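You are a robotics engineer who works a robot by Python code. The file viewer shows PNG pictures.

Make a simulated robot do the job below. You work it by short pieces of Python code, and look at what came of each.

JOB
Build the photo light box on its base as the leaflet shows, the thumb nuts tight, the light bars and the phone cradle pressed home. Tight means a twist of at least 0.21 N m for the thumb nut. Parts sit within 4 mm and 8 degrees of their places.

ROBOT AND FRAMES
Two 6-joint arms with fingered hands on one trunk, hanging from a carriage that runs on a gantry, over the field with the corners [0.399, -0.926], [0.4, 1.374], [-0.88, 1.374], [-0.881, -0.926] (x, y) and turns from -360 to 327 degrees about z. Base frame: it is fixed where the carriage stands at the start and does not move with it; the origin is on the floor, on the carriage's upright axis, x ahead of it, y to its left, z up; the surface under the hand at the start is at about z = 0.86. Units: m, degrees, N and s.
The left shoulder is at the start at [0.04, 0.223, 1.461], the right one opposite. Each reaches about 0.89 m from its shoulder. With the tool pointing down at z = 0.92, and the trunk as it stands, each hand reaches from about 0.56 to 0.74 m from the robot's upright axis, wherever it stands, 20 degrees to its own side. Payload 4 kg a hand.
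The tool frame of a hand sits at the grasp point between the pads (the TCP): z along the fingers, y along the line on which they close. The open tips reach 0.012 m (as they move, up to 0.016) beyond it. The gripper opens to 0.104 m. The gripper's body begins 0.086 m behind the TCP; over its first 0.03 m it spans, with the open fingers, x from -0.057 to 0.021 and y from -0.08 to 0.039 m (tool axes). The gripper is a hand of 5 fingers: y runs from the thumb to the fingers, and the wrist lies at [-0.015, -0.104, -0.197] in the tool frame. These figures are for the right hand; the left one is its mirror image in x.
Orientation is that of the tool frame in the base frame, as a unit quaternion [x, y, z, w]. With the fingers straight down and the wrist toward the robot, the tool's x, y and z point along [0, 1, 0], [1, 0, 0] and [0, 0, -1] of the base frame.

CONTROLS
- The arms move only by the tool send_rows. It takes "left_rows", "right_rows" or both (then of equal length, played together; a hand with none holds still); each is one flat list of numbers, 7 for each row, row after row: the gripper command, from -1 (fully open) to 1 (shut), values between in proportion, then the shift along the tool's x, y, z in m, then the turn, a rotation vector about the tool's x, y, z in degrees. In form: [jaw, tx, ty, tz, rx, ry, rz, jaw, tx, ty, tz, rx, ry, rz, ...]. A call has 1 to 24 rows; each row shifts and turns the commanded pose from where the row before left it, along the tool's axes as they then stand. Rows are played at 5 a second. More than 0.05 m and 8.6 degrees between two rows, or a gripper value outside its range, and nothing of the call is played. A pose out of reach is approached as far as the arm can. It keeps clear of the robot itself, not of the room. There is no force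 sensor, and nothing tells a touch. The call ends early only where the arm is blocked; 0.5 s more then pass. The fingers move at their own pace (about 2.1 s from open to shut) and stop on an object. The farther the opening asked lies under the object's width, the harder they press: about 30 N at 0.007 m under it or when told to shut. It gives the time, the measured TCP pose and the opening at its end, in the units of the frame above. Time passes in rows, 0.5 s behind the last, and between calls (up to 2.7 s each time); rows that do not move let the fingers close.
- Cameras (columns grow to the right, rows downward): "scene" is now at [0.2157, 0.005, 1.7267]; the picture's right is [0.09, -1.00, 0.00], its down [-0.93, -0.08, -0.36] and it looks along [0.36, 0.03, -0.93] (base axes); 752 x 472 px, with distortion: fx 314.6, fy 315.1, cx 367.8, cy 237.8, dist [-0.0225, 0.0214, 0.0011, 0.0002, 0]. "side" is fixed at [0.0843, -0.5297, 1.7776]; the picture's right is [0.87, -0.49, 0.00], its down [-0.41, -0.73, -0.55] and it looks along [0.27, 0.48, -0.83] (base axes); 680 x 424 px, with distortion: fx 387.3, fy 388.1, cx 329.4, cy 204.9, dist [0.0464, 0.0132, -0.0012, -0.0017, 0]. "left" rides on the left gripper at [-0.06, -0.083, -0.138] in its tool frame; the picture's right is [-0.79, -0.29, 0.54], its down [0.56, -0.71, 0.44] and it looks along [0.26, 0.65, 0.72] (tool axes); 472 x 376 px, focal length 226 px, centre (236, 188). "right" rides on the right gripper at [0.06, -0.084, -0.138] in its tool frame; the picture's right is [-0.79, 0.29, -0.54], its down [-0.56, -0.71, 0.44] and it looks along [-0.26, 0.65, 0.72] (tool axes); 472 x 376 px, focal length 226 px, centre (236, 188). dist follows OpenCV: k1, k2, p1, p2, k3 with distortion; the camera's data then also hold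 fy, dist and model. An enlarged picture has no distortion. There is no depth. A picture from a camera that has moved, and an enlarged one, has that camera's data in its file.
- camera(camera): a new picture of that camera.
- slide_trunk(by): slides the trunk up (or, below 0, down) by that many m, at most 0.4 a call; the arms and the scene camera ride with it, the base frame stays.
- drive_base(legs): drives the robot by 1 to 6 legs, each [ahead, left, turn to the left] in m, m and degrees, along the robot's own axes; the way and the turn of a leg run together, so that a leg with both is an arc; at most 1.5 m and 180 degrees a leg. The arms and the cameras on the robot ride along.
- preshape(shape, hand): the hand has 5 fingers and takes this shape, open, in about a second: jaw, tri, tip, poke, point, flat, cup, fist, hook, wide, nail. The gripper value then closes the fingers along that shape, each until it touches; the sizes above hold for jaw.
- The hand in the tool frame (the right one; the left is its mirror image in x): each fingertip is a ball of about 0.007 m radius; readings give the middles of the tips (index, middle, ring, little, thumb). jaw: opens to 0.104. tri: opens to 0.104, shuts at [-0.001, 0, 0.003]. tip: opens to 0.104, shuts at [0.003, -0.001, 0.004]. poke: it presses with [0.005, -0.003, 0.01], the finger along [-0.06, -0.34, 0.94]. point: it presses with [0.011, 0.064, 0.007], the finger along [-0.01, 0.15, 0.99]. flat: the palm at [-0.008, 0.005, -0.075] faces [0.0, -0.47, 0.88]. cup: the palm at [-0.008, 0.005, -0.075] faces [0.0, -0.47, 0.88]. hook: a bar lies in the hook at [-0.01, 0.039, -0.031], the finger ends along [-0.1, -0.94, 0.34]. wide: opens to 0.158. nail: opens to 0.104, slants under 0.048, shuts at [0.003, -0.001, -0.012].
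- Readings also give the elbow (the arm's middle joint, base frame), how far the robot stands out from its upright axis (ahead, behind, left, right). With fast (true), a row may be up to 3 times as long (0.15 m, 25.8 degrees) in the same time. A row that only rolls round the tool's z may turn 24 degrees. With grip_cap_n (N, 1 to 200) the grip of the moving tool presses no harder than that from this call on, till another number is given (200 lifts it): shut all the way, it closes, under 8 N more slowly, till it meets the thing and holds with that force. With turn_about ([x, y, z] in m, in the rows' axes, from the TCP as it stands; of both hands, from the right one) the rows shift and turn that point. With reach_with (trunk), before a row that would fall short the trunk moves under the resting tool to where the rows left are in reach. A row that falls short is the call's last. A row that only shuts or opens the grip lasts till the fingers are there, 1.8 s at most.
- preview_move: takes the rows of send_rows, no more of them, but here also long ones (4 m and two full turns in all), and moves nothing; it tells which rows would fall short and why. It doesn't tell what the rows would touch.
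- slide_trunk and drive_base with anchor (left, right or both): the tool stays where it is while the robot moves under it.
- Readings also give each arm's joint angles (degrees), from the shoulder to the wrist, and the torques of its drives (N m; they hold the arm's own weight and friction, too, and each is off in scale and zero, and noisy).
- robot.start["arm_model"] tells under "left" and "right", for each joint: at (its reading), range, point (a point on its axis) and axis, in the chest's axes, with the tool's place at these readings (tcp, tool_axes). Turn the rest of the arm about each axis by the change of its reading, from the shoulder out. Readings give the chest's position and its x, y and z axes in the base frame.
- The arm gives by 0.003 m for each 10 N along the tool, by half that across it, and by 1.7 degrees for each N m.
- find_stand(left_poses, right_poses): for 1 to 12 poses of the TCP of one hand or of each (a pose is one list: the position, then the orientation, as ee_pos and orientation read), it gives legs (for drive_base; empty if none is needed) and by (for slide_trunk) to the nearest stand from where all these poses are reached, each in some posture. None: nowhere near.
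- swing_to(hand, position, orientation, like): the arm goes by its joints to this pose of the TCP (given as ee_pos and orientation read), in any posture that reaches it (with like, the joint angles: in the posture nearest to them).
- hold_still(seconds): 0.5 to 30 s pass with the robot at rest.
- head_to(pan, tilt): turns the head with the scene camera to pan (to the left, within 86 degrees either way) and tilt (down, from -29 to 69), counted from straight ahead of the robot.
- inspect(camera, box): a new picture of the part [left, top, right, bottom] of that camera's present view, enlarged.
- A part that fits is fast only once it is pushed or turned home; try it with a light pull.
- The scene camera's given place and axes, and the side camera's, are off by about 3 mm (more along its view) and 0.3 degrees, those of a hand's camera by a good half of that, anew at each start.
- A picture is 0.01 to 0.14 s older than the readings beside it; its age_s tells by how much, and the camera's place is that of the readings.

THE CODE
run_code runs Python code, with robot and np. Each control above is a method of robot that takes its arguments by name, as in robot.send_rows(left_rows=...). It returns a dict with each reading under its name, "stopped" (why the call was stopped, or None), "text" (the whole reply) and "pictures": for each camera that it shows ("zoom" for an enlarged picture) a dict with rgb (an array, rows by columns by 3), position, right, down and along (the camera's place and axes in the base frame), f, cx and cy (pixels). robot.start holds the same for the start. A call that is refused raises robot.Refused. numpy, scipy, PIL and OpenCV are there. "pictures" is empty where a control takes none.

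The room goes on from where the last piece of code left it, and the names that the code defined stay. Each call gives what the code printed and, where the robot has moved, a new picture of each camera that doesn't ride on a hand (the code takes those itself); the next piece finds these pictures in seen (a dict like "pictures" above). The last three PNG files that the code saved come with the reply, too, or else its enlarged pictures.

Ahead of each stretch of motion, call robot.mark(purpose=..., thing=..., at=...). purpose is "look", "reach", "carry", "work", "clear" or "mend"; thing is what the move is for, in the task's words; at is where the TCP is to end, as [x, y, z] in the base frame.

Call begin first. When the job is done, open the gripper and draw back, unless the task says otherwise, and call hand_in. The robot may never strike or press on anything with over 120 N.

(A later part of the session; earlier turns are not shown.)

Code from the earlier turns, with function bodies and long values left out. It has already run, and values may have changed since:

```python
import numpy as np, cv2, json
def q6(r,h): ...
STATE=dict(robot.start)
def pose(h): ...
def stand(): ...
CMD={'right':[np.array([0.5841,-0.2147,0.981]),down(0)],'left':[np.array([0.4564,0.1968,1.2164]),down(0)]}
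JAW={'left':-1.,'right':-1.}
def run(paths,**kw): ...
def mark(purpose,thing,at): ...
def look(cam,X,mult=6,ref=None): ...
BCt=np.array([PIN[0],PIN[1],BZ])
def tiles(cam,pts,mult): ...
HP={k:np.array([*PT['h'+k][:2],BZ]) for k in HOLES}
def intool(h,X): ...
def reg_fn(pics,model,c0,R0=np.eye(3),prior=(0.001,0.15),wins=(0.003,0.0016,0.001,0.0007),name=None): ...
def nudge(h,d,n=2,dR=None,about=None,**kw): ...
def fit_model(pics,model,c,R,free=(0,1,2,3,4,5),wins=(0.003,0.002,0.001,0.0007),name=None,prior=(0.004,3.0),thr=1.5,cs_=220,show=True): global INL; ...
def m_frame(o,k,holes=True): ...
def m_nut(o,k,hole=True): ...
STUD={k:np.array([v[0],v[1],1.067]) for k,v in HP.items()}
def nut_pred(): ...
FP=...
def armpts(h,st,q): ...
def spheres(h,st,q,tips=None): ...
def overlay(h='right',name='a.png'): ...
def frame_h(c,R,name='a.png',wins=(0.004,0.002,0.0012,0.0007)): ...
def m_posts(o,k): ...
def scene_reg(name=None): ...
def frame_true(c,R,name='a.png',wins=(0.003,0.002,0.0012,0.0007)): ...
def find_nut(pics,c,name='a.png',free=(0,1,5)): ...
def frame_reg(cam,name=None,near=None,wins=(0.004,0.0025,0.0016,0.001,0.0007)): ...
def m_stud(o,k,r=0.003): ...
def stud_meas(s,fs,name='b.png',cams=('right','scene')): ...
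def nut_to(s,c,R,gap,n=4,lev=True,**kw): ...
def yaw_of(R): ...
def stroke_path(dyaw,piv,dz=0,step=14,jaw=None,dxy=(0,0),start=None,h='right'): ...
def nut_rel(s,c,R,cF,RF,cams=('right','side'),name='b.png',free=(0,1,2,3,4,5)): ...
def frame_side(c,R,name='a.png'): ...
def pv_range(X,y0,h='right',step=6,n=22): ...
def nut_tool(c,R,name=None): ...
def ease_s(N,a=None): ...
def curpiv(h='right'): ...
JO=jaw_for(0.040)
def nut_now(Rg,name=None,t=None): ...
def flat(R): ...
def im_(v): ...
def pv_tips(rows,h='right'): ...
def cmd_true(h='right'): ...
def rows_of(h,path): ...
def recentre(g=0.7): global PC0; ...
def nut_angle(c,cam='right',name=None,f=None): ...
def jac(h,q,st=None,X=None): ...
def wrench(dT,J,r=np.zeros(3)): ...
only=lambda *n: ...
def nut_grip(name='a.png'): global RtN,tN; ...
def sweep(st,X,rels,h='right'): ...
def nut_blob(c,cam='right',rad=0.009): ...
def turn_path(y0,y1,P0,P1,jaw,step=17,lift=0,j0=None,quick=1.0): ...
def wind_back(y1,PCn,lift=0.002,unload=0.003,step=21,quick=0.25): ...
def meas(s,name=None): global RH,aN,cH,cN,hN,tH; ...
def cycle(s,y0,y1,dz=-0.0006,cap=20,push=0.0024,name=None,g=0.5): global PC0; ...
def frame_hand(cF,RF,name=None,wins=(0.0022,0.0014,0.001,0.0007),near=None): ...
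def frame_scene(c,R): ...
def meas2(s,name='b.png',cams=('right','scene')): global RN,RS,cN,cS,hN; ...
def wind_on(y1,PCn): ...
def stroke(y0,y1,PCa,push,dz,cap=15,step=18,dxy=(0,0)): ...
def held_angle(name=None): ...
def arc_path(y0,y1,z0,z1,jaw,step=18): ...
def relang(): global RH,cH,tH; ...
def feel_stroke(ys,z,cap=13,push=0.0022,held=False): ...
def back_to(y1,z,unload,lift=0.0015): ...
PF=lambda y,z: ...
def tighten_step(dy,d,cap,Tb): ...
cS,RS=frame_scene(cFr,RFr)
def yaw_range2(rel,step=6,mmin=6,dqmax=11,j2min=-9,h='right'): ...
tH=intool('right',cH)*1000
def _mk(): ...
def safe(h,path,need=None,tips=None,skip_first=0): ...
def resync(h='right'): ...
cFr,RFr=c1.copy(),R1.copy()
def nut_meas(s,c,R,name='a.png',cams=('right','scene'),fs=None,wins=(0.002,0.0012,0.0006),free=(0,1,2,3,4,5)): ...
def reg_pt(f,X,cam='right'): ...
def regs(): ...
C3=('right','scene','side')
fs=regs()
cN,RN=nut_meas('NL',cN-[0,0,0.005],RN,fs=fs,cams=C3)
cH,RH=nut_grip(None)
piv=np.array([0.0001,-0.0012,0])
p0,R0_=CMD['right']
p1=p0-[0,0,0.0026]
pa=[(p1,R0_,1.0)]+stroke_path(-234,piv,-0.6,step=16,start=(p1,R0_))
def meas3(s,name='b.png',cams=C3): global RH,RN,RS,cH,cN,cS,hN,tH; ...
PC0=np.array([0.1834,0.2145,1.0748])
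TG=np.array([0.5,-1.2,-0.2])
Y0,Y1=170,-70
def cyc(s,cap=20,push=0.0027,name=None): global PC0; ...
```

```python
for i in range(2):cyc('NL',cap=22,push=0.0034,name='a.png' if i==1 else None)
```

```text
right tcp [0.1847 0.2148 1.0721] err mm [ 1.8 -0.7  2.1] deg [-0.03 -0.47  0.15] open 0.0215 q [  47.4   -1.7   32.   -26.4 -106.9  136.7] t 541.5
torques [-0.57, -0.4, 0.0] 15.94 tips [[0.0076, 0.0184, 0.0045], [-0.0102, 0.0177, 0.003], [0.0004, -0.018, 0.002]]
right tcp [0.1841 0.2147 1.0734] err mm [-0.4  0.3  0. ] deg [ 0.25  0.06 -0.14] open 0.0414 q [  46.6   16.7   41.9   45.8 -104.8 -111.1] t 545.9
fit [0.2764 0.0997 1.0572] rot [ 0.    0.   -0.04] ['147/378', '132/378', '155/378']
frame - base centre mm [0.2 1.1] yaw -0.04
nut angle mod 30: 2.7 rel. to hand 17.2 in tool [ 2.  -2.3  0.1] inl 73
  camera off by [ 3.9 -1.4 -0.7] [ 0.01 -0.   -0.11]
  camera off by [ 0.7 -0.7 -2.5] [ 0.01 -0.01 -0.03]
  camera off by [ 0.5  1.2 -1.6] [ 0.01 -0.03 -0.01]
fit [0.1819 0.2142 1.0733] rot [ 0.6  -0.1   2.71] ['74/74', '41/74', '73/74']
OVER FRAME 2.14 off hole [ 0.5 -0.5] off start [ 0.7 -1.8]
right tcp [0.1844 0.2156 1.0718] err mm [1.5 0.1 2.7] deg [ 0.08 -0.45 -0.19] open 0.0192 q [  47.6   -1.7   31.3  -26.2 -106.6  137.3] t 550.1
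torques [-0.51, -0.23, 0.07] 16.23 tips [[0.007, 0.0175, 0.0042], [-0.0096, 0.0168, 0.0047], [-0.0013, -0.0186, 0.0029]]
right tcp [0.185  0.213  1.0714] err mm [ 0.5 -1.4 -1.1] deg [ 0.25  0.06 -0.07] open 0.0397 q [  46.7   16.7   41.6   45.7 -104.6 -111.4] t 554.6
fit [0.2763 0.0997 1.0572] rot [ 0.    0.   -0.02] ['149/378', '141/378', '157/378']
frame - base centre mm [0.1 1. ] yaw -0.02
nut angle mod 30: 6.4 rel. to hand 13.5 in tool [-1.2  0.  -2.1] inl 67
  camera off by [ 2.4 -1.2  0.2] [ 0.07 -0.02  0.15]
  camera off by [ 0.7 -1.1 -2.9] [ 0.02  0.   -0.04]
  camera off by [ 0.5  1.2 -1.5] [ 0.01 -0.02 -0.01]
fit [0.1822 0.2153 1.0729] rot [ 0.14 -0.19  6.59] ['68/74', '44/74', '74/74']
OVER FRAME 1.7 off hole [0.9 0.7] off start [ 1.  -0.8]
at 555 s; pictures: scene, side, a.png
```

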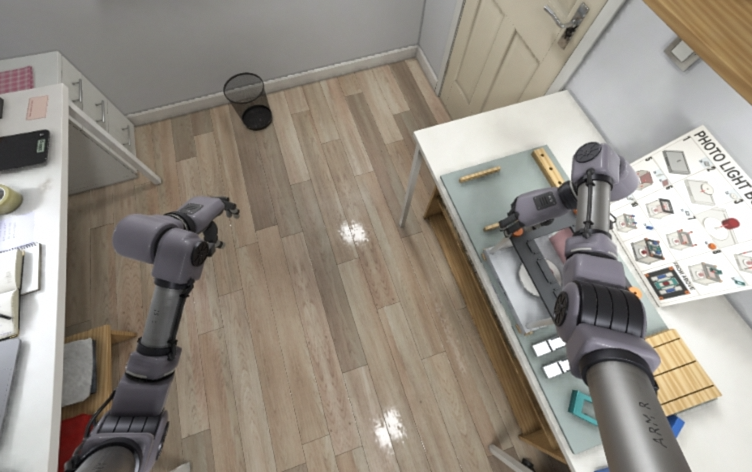

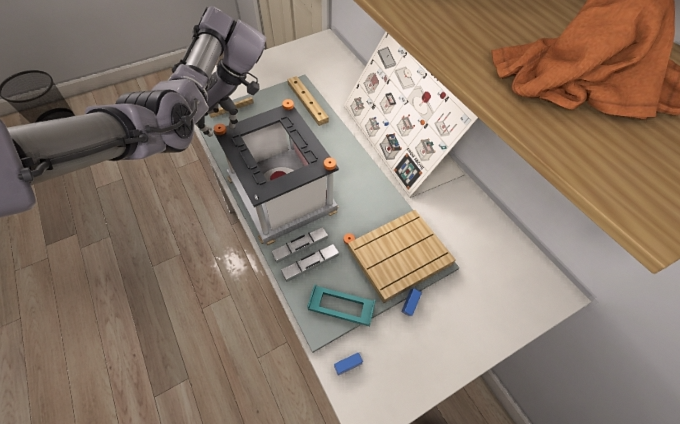

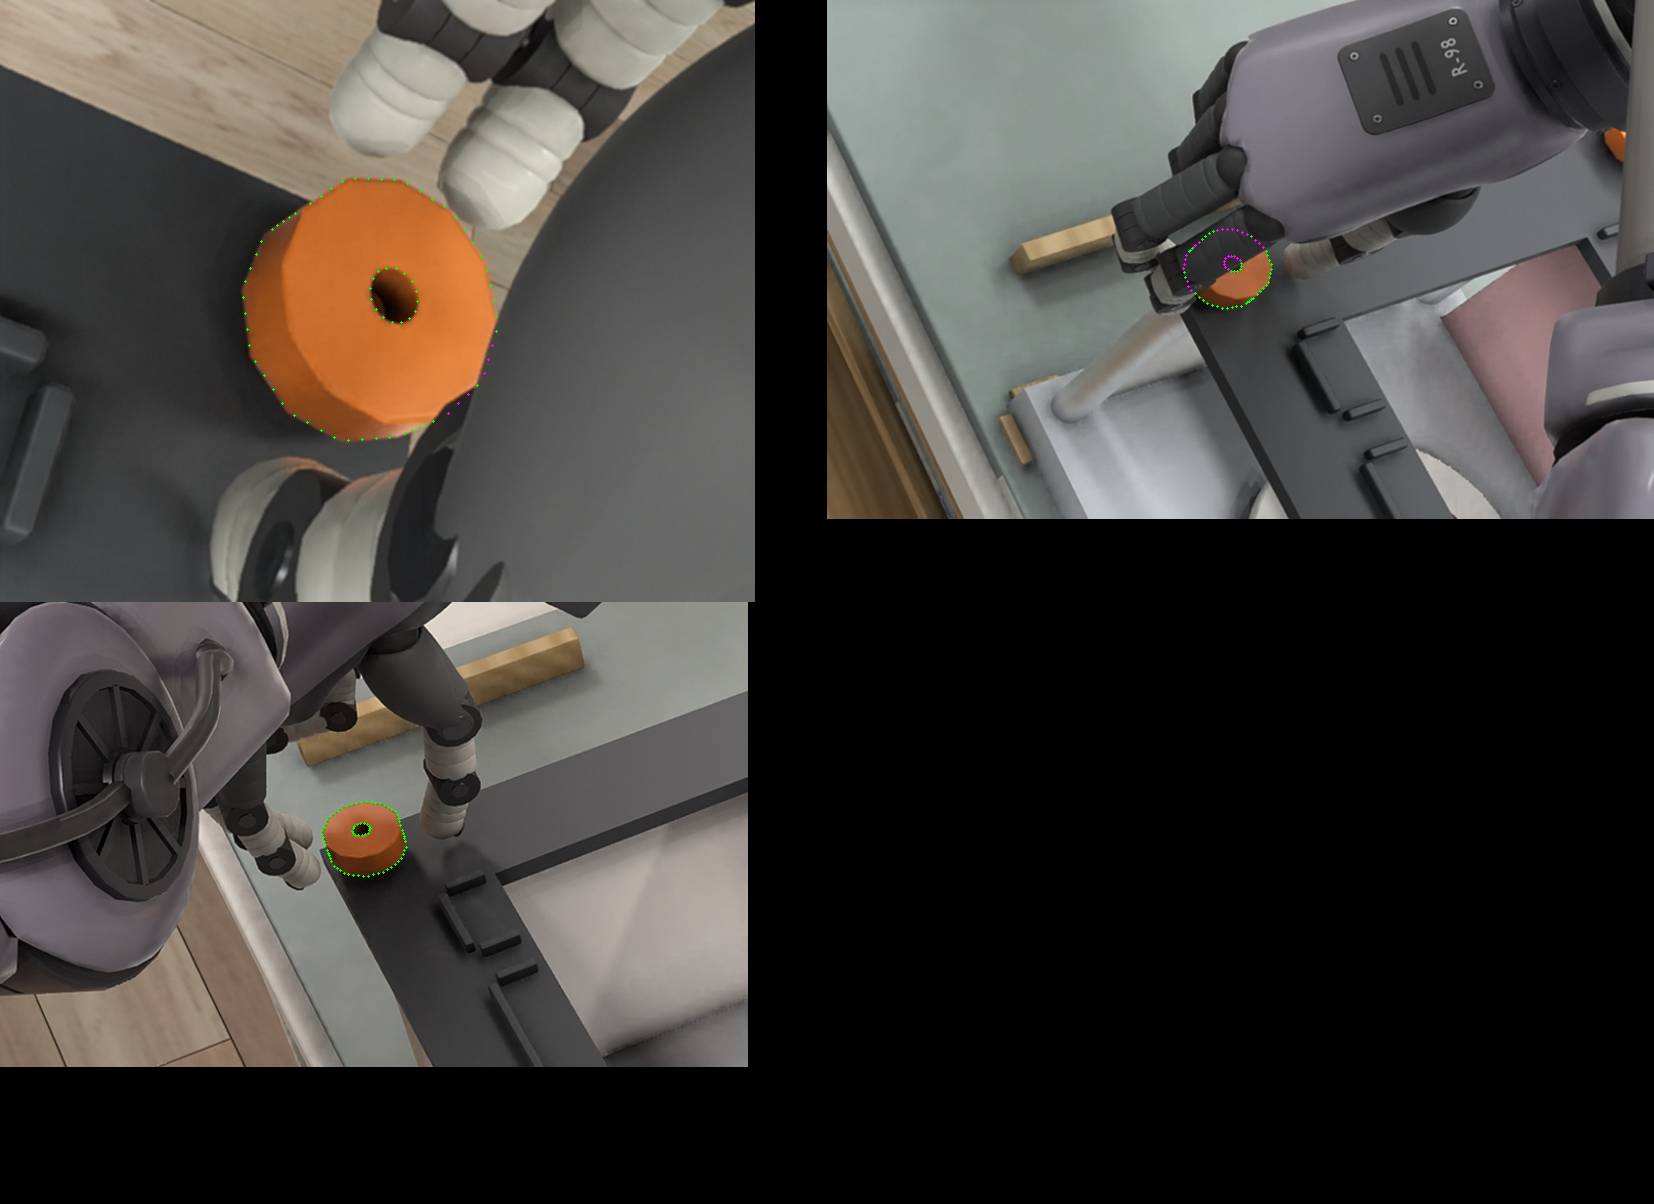

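```python
PF=lambda y,z:np.array([0.1832,0.2147,z])
ZP=PC0[2]+0.0008
yb,ZP,seat=feel_stroke([170,60,-5,-70],ZP,cap=15,push=0.003);print(yb,ZP,seat);held_angle('a.png')
```

```text
nut angle mod 30: 6.3 rel. to hand 13.6 in tool [-1.2  0.  -2. ] inl 67
right tcp [0.1832 0.2151 1.0702] err mm [0.5 1.4 0.2] deg [ 0.25  0.05 -0.02] open 0.0214 q [ 11.9  10.1  92.6   5.8 -67.7   7.5] t 557.9
nut angle mod 30: 14.0 rel. to hand 16.0 in tool [-2.8 -4.  -3.1] inl 50
  at 60 lag -2.3 T [9.82, 3.79, -0.13, 6.55, -1.05, 0.27, -0.07] thumb [-0.0011, -0.0197, 0.0017]
right tcp [0.1824 0.2158 1.0717] err mm [0.3 1.1 1.9] deg [0.08 0.08 0.13] open 0.022 q [ 21.9  -3.1  73.5 -38.1 -83.9  72.7] t 559.5
nut angle mod 30: 9.9 rel. to hand 15.3 in tool [-1.9 -3.5 -1.2] inl 49
  at -5 lag 0.7 T [12.95, 0.13, 0.04, 5.9, -1.01, -0.04, 0.02] thumb [0.0003, -0.0208, 0.0017]
right tcp [0.1826 0.2163 1.0718] err mm [-0.1  0.6  2.2] deg [ 0.04 -0.23 -0.19] open 0.0208 q [  47.6   -1.8   31.5  -26.1 -106.8  137.2] t 561.1
nut angle mod 30: 4.6 rel. to hand 15.2 in tool [-1.9 -2.1 -1. ] inl 47
  at -70 lag 0.1 T [16.67, -0.08, -0.02, 5.23, -0.5, -0.2, 0.01] thumb [0.0009, -0.0196, 0.0029]
-70 1.0726477451248524 False
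nut angle mod 30: 4.9 rel. to hand 14.9 in tool [-1.9 -2.  -0.9] inl 46
at 561 s; pictures: scene, side, a.png
```

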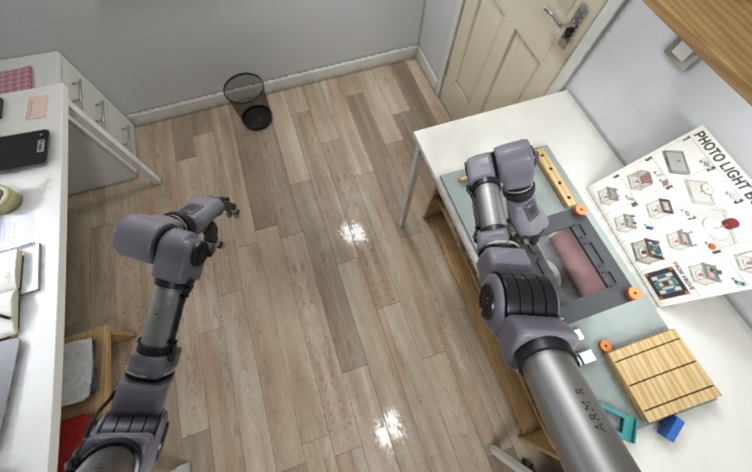

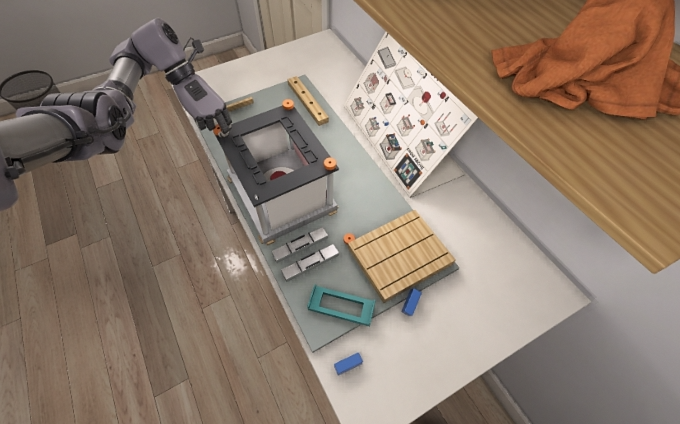

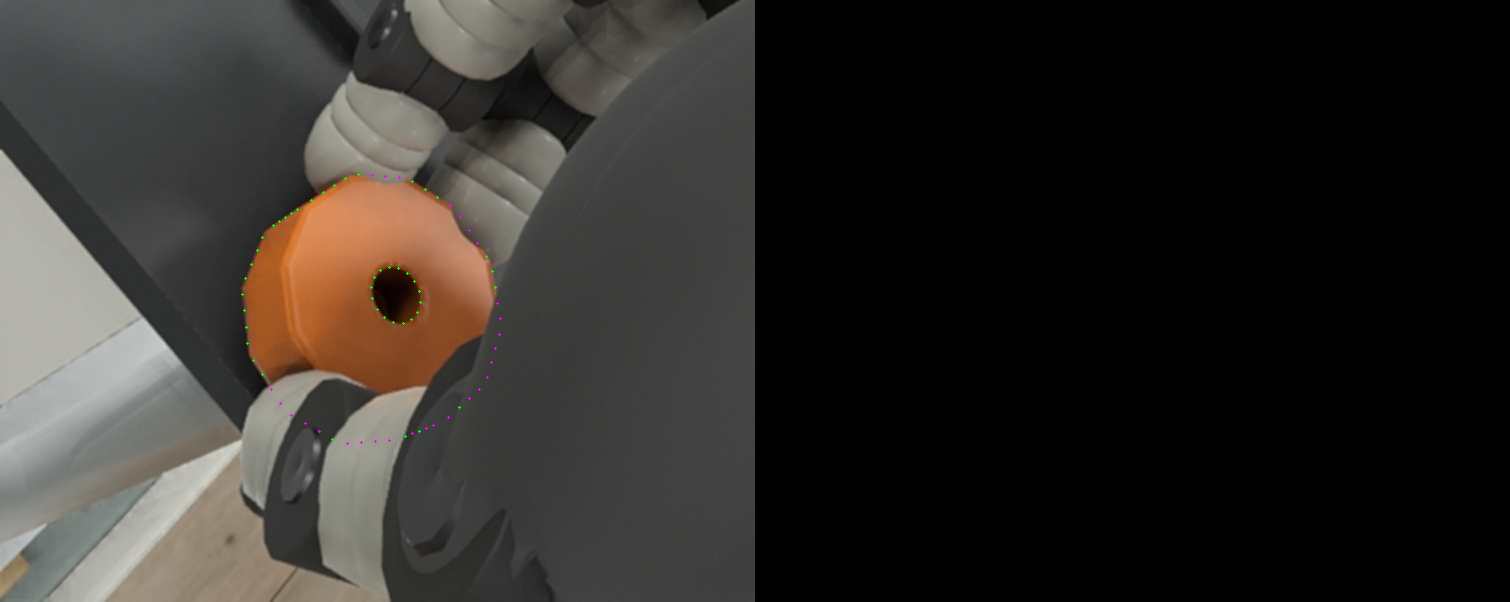

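```python
PC0=PF(0,ZP);wind_back(Y0,PC0,unload=0.003,lift=0.0015);meas3('NL',name=None)
Tfree={170:np.array(STATE['right_joint torques'])}
yb,ZP,seat=feel_stroke([170,110,50,-10,-70],ZP+0.5*(TG[2]-tH[2])/1000,cap=15,push=0.003);print(yb,ZP,seat);held_angle('a.png')
```

```text
right tcp [0.1853 0.2148 1.0721] err mm [ 1.   0.2 -0.5] deg [ 0.24 -0.1   0.18] open 0.0408 q [  47.    16.6   41.3   45.3 -104.6 -111.6] t 565.5
fit [0.2765 0.0996 1.0572] rot [0.   0.   0.01] ['146/378', '135/378', '152/378']
frame - base centre mm [0.4 1. ] yaw 0.01
nut angle mod 30: 6.0 rel. to hand 14.2 in tool [ 1.5  1.4 -1.6] inl 73
  camera off by [ 3.3 -2.1  0.9] [ 0.06 -0.03  0.06]
  camera off by [ 0.8 -0.6 -2.4] [ 0.01 -0.01 -0.03]
  camera off by [ 0.5  1.2 -1.6] [ 0.01 -0.03 -0.  ]
fit [0.1798 0.2157 1.0724] rot [ 0.11 -0.76  6.38] ['72/74', '46/74', '72/74']
OVER FRAME 1.22 off hole [-1.5  1.2] off start [-1.3 -0.4]
nut angle mod 30: 5.9 rel. to hand 14.2 in tool [ 1.5  1.4 -1.6] inl 72
right tcp [0.1835 0.213  1.0729] err mm [-0.2 -0.7  2.7] deg [0.19 0.27 0.04] open 0.0203 q [ 19.4  21.6  84.2  47.2 -77.5 -45.1] t 568.3
nut angle mod 30: 4.6 rel. to hand 15.5 in tool [-0.2 -2.3  1.1] inl 54
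  at 110 lag -1.2 T [10.8, 6.12, -0.06, 6.07, -0.53, 0.28, 0.05] thumb [0.0009, -0.0188, 0.0035]
right tcp [0.1832 0.2135 1.0728] err mm [ 0.6 -0.3  2.8] deg [0.12 0.32 0.38] open 0.0203 q [ 12.2   7.3  91.6  -3.1 -68.2  17.4] t 569.8
nut angle mod 30: 4.9 rel. to hand 15.5 in tool [ 0.7 -2.4  1.4] inl 56
  at 50 lag 0.0 T [10.9, 2.41, -0.24, 5.99, -0.8, 0.19, -0.01] thumb [0.0009, -0.0188, 0.0035]
right tcp [0.1847 0.2164 1.0715] err mm [2.6 1.6 1.6] deg [ 0.16 -0.01  0.27] open 0.0204 q [ 23.4  -3.3  71.2 -39.  -86.1  77.3] t 571.4
nut angle mod 30: 8.1 rel. to hand 12.2 in tool [-1.4 -2.6 -0.9] inl 51
  at -10 lag 3.3 T [12.7, -0.53, -0.03, 6.14, -0.77, -0.32, 0.01] thumb [-0.0011, -0.0196, 0.0032]
right tcp [0.1843 0.2148 1.0724] err mm [ 1.6 -0.9  2.7] deg [ 0.02 -0.11  0.28] open 0.0209 q [  47.5   -1.7   31.6  -26.2 -106.7  136.7] t 572.9
nut angle mod 30: 11.3 rel. to hand 9.0 in tool [-0.3 -2.6  0.7] inl 49
  at -70 lag 3.2 T [16.18, -1.02, 0.17, 5.5, -0.09, -0.39, -0.01] thumb [-0.0011, -0.0196, 0.0032]
-70 1.0726962098116744 False
nut angle mod 30: 11.5 rel. to hand 8.8 in tool [-0.3 -2.5  0.8] inl 52
at 573 s; pictures: scene, side, a.png
```

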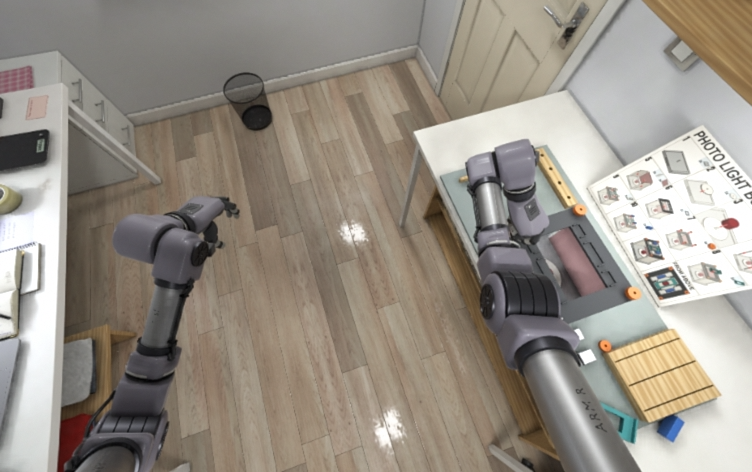

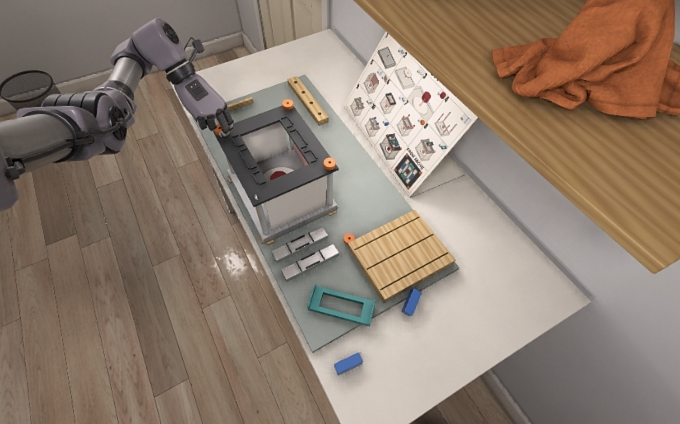

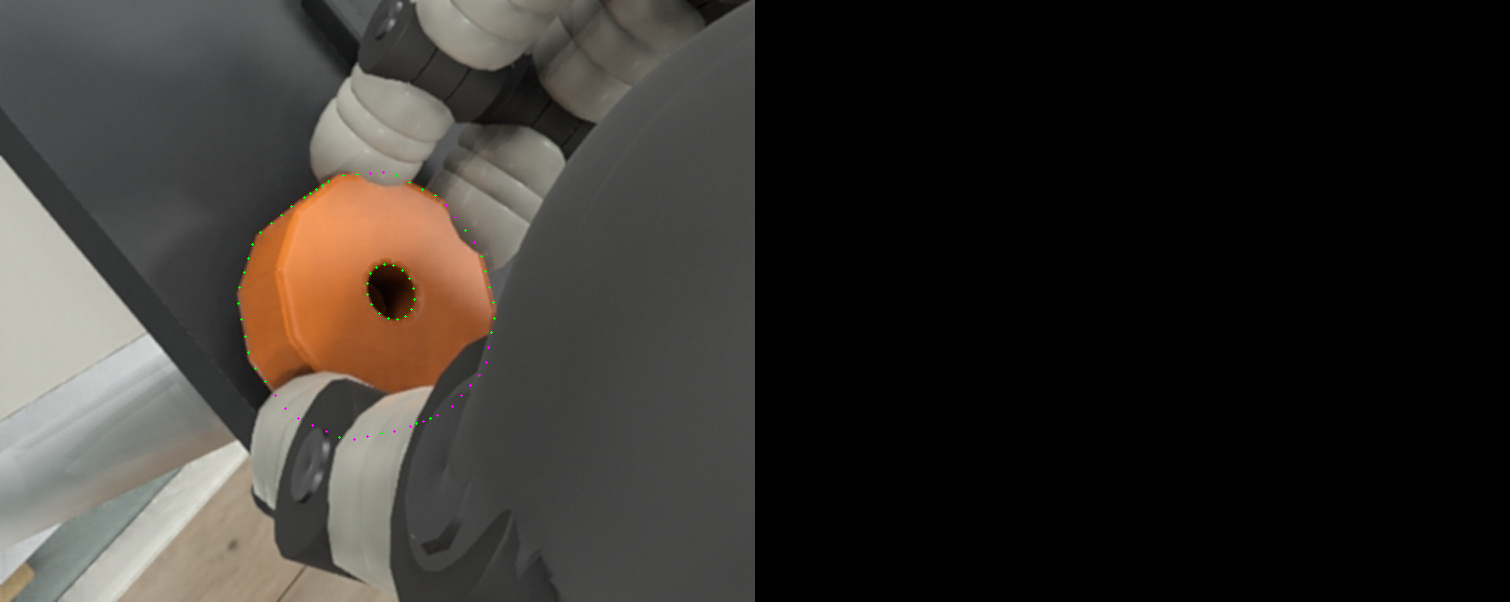

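```python
PC0=PF(0,ZP-0.0012);wind_back(Y0,PC0,unload=0.003,lift=0.0015);meas3('NL',name=None)
print(STATE['right_joint torques'])
TF=np.array([[170,17.5,4.3,-0.3,6.6,-0.1,-0.1,-0.03],[110,12.0,6.3,-0.1,7.2,-0.6,0.35,0.0],[50,11.2,2.8,-0.2,7.1,-1.0,0.35,-0.02],[-10,13.5,0.2,0,6.6,-1.0,0.0,0.0],[-70,18,0,0,5.9,-0.6,-0.3,0.0]])
def twist():
    y=yaw_of(CMD['right'][1]);Tb=np.array([np.interp(y,TF[::-1,0],TF[::-1,k+1]) for k in range(7)])
    T=np.array(STATE['right_joint torques']);J,tc=jac('right',q6(STATE,'right'))
    r=pose('right')[1]@(tH*[1,1,0]+[-1,2.2,3])/1000;return wrench(T-Tb,J,r)
def turn_part(dy,push=0.0,cap=20,d=(0,0)):
    global aN
    y0=yaw_of(CMD['right'][1]);Pn=curpiv();p0,R0_=CMD['right'];pre=[(p0,R0_,1.0)] if JAW['right']<0.9 or cap!=CAP[0] else []
    CAP[0]=cap;pa=pre+turn_path(y0,y0-dy,Pn,Pn+[d[0]/1000,d[1]/1000,-push],1.0,step=12 if dy>25 else 7,quick=0.4)
    mark('work','thumb nut',pa[-1][0]);run({'right':pa},grip_cap_n=cap)
    a=relang();print('  lag',round((aN-a+15)%30-15,1),'of',dy,'T',STATE['right_joint torques'],'tips',np.array(STATE['right_fingertips'])[[0,1,4]].tolist());aN=a
    return twist()
CAP=[0];aN=relang()
W=turn_part(35,push=0.0015,cap=20)
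```

```text
right tcp [0.1853 0.2136 1.0705] err mm [ 1. -1. -1.] deg [0.34 0.13 0.1 ] open 0.0394 q [  47.2   16.6   40.4   45.3 -104.2 -112.2] t 577.3
fit [0.276  0.0999 1.0572] rot [0.   0.   0.03] ['148/378', '135/378', '163/378']
frame - base centre mm [-0.1  1.2] yaw 0.03
nut angle mod 30: 10.5 rel. to hand 9.6 in tool [ 2.   0.5 -0.9] inl 73
  camera off by [ 1.7 -2.5 -1.1] [ 0.09 -0.01 -0.11]
  camera off by [ 0.8 -1.  -2.7] [ 0.02  0.01 -0.03]
  camera off by [ 0.4  1.2 -1.5] [ 0.01 -0.02 -0.01]
fit [0.1827 0.2146 1.0721] rot [ 0.43 -0.06 10.14] ['73/74', '43/74', '74/74']
OVER FRAME 0.94 off hole [ 1.7 -0.1] off start [ 1.4 -1.4]
[17.99, 4.47, -0.63, 6.81, -0.1, -0.25, 0.1]
nut angle mod 30: 10.4 rel. to hand 9.7 in tool [ 2.   0.5 -0.9] inl 73
right tcp [0.1828 0.2153 1.0708] err mm [-1.2  1.3  0.8] deg [0.08 0.41 0.65] open 0.0199 q [ 29.2  21.4  70.   54.9 -90.2 -72.7] t 579.8
nut angle mod 30: 17.1 rel. to hand 28.6 in tool [-0.1 -3.7 -1. ] inl 55
  lag 11.1 of 35 T [14.14, 7.92, -0.26, 6.5, -0.62, 0.38, 0.05] tips [[0.0067, 0.0178, 0.0043], [-0.0098, 0.0162, 0.0041], [-0.003, -0.02, 0.0022]]
force [ 1.8 -0.6  0.1] twist -0.145 +- 0.074
at 580 s; pictures: scene, side, 3434_zoom.png, 3437_zoom.png, 3439_zoom.png
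```

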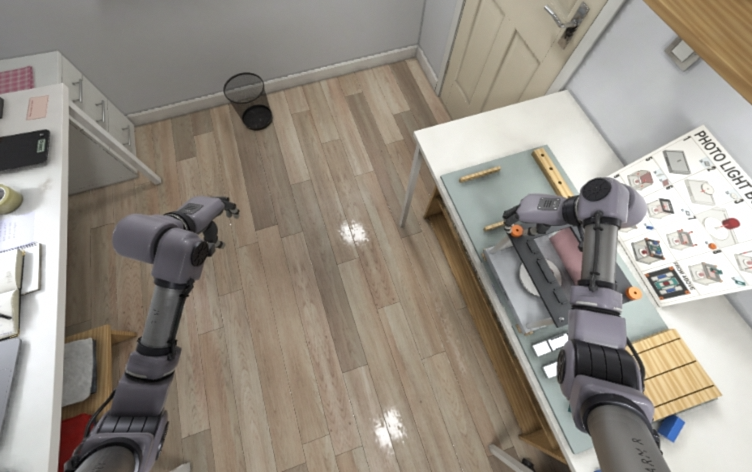

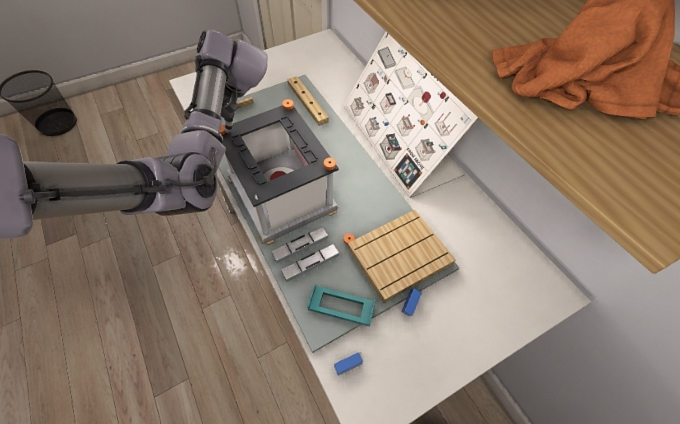

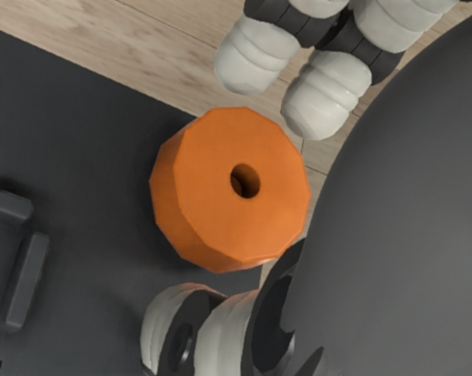

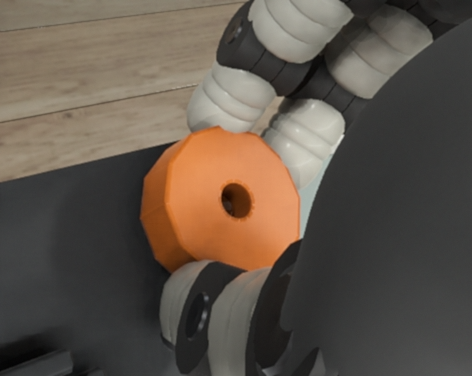

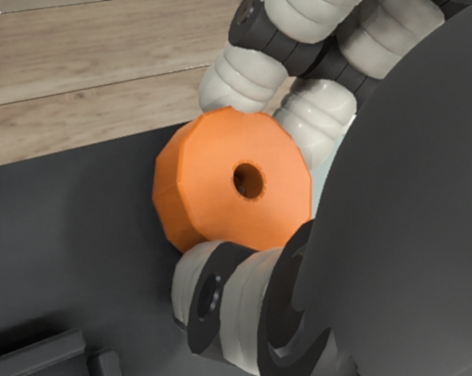

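```python
W=turn_part(25,push=0.0,cap=28)
```

```text
right tcp [0.1828 0.2148 1.0707] err mm [-0.9  1.1  0.7] deg [0.21 0.15 0.73] open 0.0196 q [ 19.5  21.6  83.7  47.7 -77.4 -46.1] t 581.5
nut angle mod 30: 23.5 rel. to hand 27.2 in tool [ 1.6 -4.3  0.2] inl 56
  lag 1.3 of 25 T [11.46, 7.17, 0.33, 6.58, -0.64, 0.13, 0.16] tips [[0.0067, 0.0178, 0.0043], [-0.0098, 0.0162, 0.0041], [0.0018, -0.0183, 0.0017]]
force [-0.2 -1.5  0.1] twist -0.179 +- 0.076
at 582 s; pictures: scene, side, 3443_zoom.png, 3445_zoom.png
```

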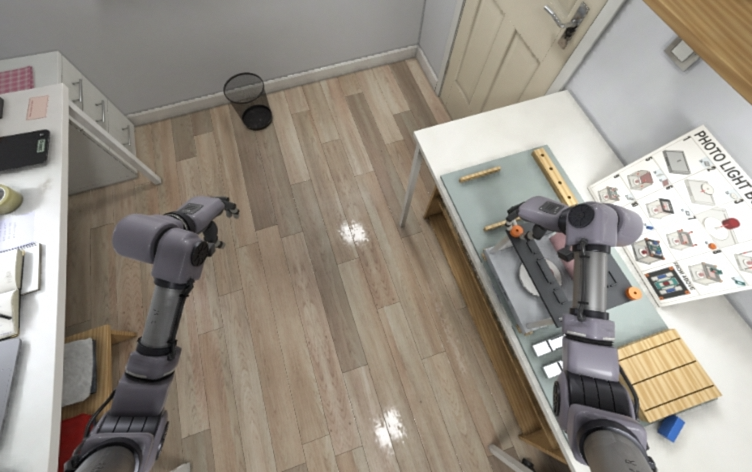

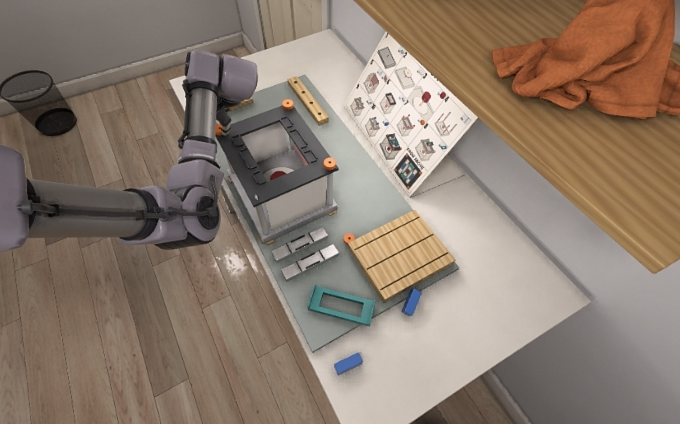

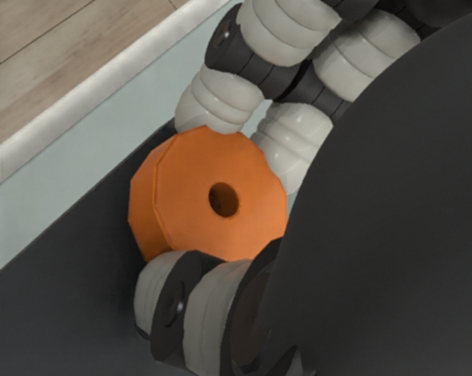

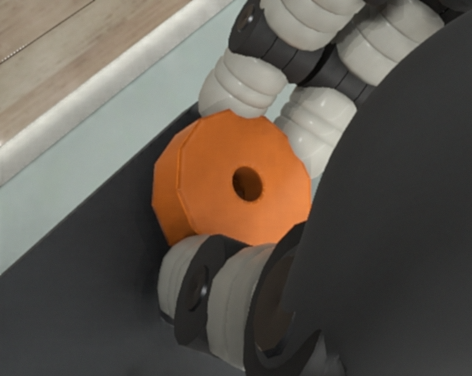

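```python
def dcent(g=0.6,tx=0.0):return (CMD['right'][1]@np.array([(tH[0]-tx)*g,0,0]))[:2]
W=turn_part(27,push=0.0004,cap=28,d=dcent());held_angle('a.png')
```

```text
right tcp [0.1824 0.214  1.0701] err mm [0.1 0.7 0.5] deg [0.48 0.32 0.58] open 0.0192 q [ 13.2  16.8  91.8  27.7 -69.  -16.9] t 582.7
nut angle mod 30: 7.8 rel. to hand 15.8 in tool [-0.5 -1.9 -1.2] inl 50
  lag 11.4 of 27 T [10.12, 5.95, -0.45, 6.19, -1.38, 0.46, 0.14] tips [[0.0067, 0.0178, 0.0043], [-0.0096, 0.0186, 0.0043], [-0.0007, -0.0176, 0.0015]]
force [ 2.6 -0.  -2.7] twist -0.335 +- 0.077
nut angle mod 30: 8.0 rel. to hand 15.6 in tool [-0.5 -1.9 -1.2] inl 50
at 583 s; pictures: scene, side, a.png
```

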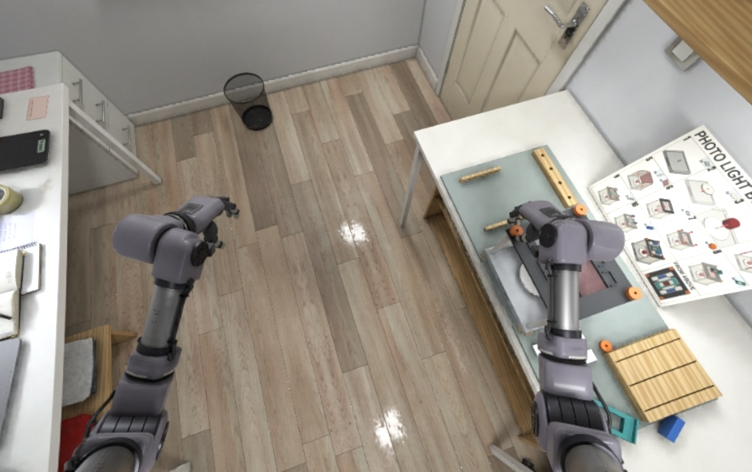

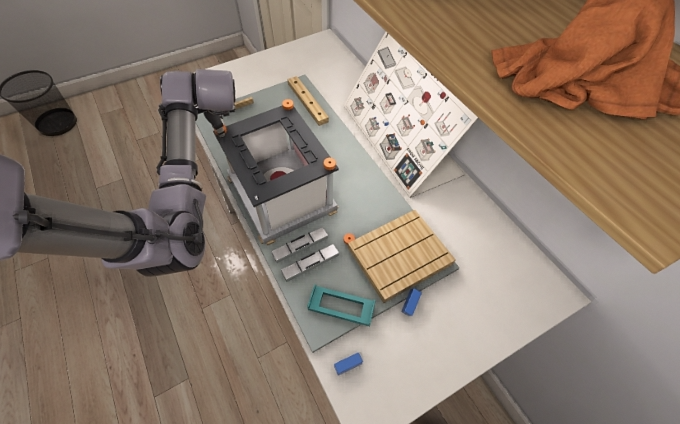

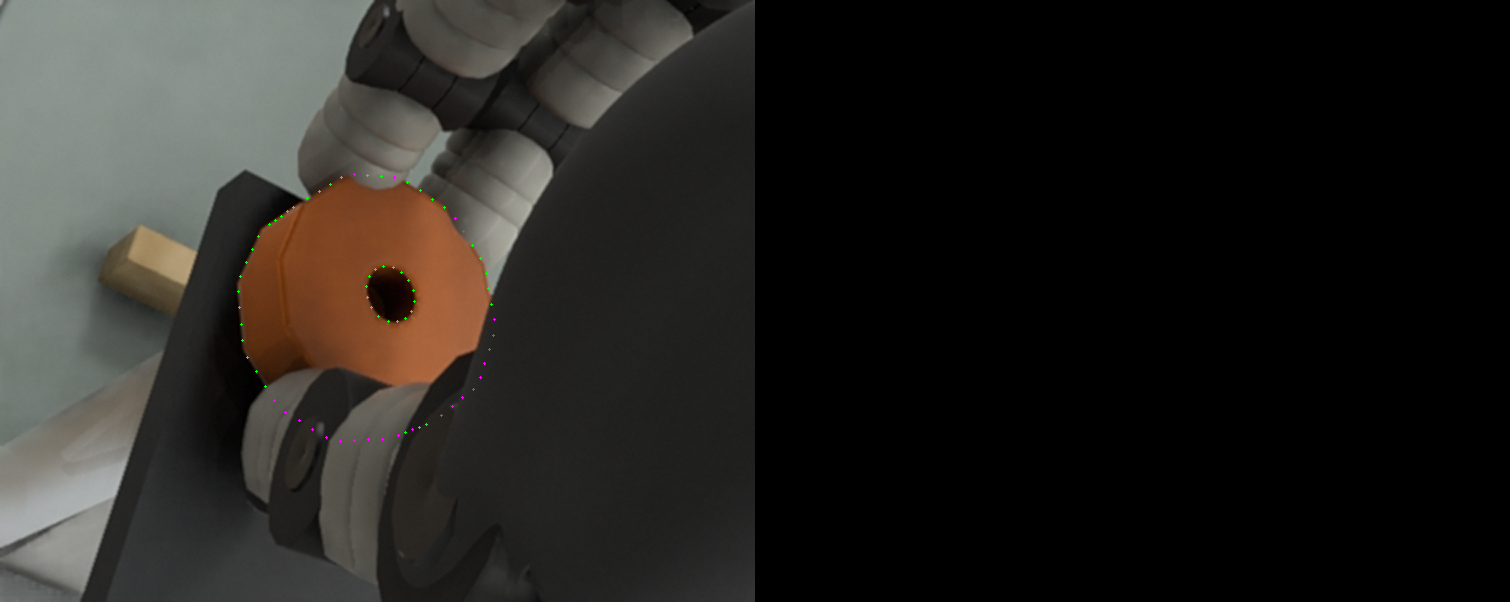

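```python
W=turn_part(16,push=0.0,cap=200,d=dcent());held_angle('a.png')
```

```text
right tcp [0.182  0.2156 1.0706] err mm [-0.3  2.3  1. ] deg [0.14 0.09 0.63] open 0.0187 q [ 11.9  12.   92.9  12.4 -67.6  -0.3] t 584.0
nut angle mod 30: 24.5 rel. to hand 13.1 in tool [-1.1 -2.1 -1.6] inl 51
  lag 2.6 of 16 T [9.56, 5.59, 0.29, 6.32, -1.38, -0.06, 0.2] tips [[0.007, 0.016, 0.0038], [-0.0096, 0.0186, 0.0043], [-0.0007, -0.0176, 0.0015]]
force [ 1.4 -2.5 -1.2] twist -0.399 +- 0.076
nut angle mod 30: 24.4 rel. to hand 13.2 in tool [-1.  -2.2 -1.7] inl 50
at 584 s; pictures: scene, side, a.png
```

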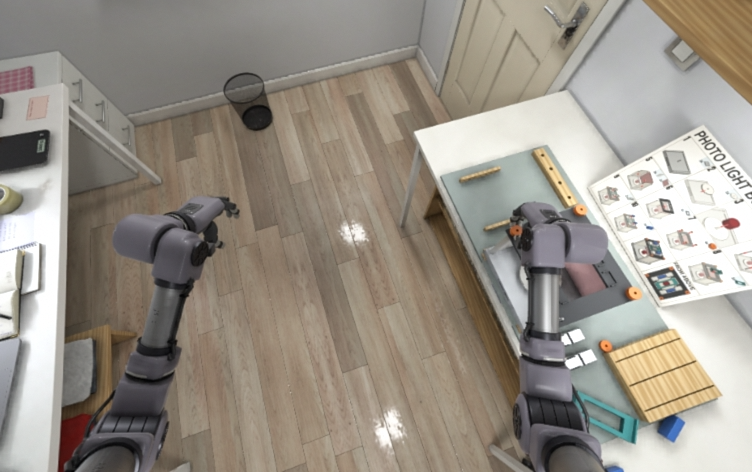

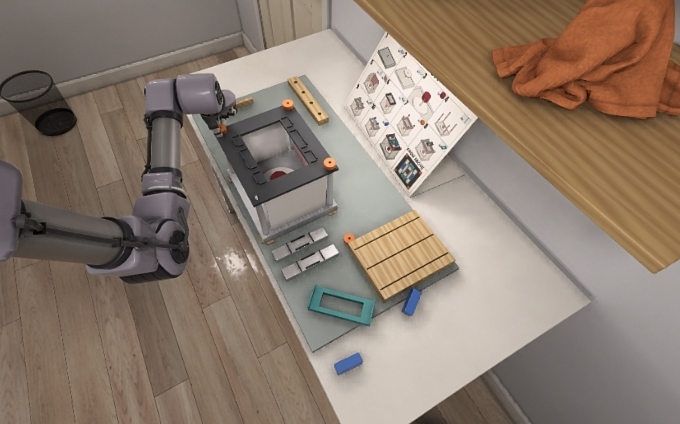

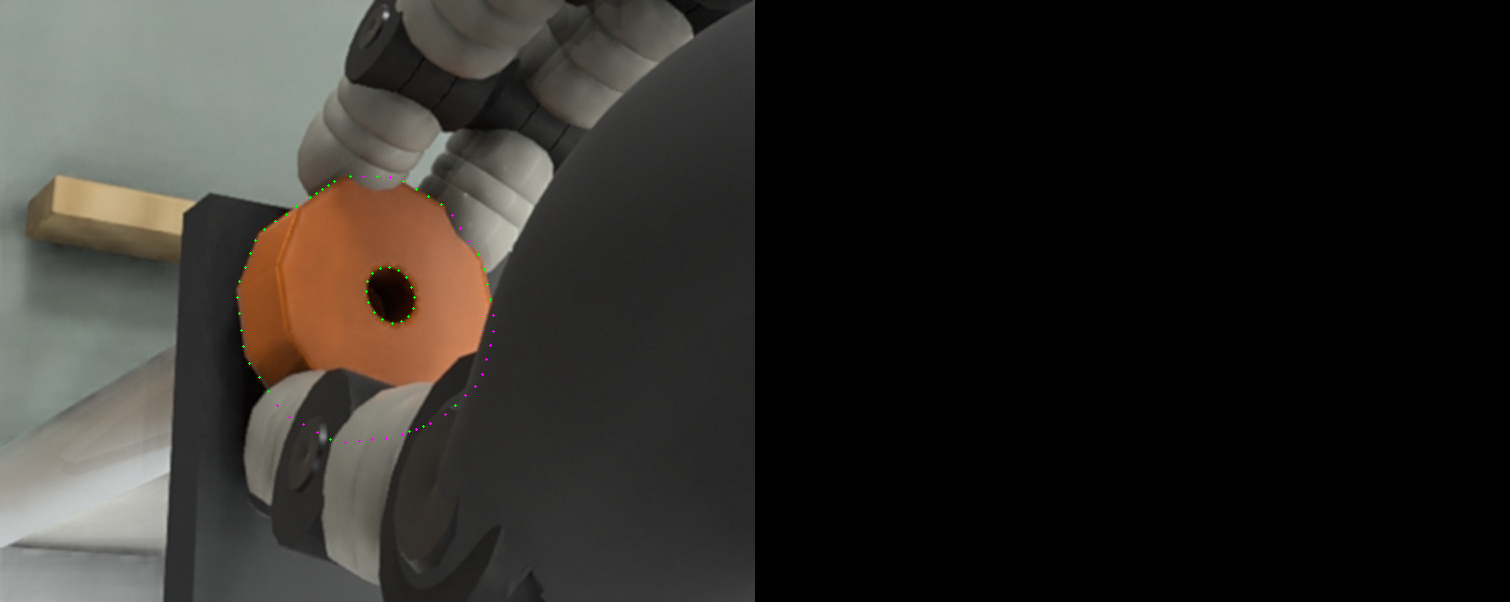

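```python
Tl=np.array(STATE['right_joint torques']);p0,R0_=CMD['right']
mark('clear','thumb nut',p0);run({'right':[(p0,R0_,JO)]},grip_cap_n=15)
Tb=np.array(STATE['right_joint torques']);print(Tl,Tb)
J,tc=jac('right',q6(STATE,'right'));W=wrench(Tl-Tb,J,R0_@np.array([-0.002,0,0.002]));print(J[:,5].round(3))
meas3('NL',name='a.png')
```

```text
right tcp [0.1817 0.2135 1.0692] err mm [-0.6  0.2 -0.4] deg [-0.11  0.02  0.04] open 0.0426 q [ 11.9  11.8  92.7  11.8 -67.8   0.3] t 585.4
[ 9.56  5.59  0.29  6.32 -1.38 -0.06  0.2 ] [12.18  3.66 -0.73  7.79 -0.81  0.7   0.  ]
force [ 1.4 -3.7 -2. ] twist -0.422 +- 0.075
[-0.028  0.025  0.009  0.233  0.551 -0.801]
fit [0.2759 0.1    1.0572] rot [0.   0.   0.04] ['146/378', '130/378', '158/378']
frame - base centre mm [-0.3  1.3] yaw 0.04
nut angle mod 30: 25.1 rel. to hand 11.9 in tool [-0.  -1.4 -4.2] inl 68
  camera off by [-0.5 -1.6  0.4] [-0.03  0.19 -0.08]
  camera off by [ 0.4 -0.7 -1.8] [ 0.01 -0.07 -0.04]
  camera off by [ 0.4  1.2 -1.5] [ 0.03 -0.    0.  ]
fit [0.1823 0.2148 1.0722] rot [-0.8  -0.63 -5.58] ['55/74', '51/74', '51/74']
OVER FRAME 1.04 off hole [ 1.7 -0.3] off start [ 1.2 -1.6]
at 585 s; pictures: scene, side, a.png
```

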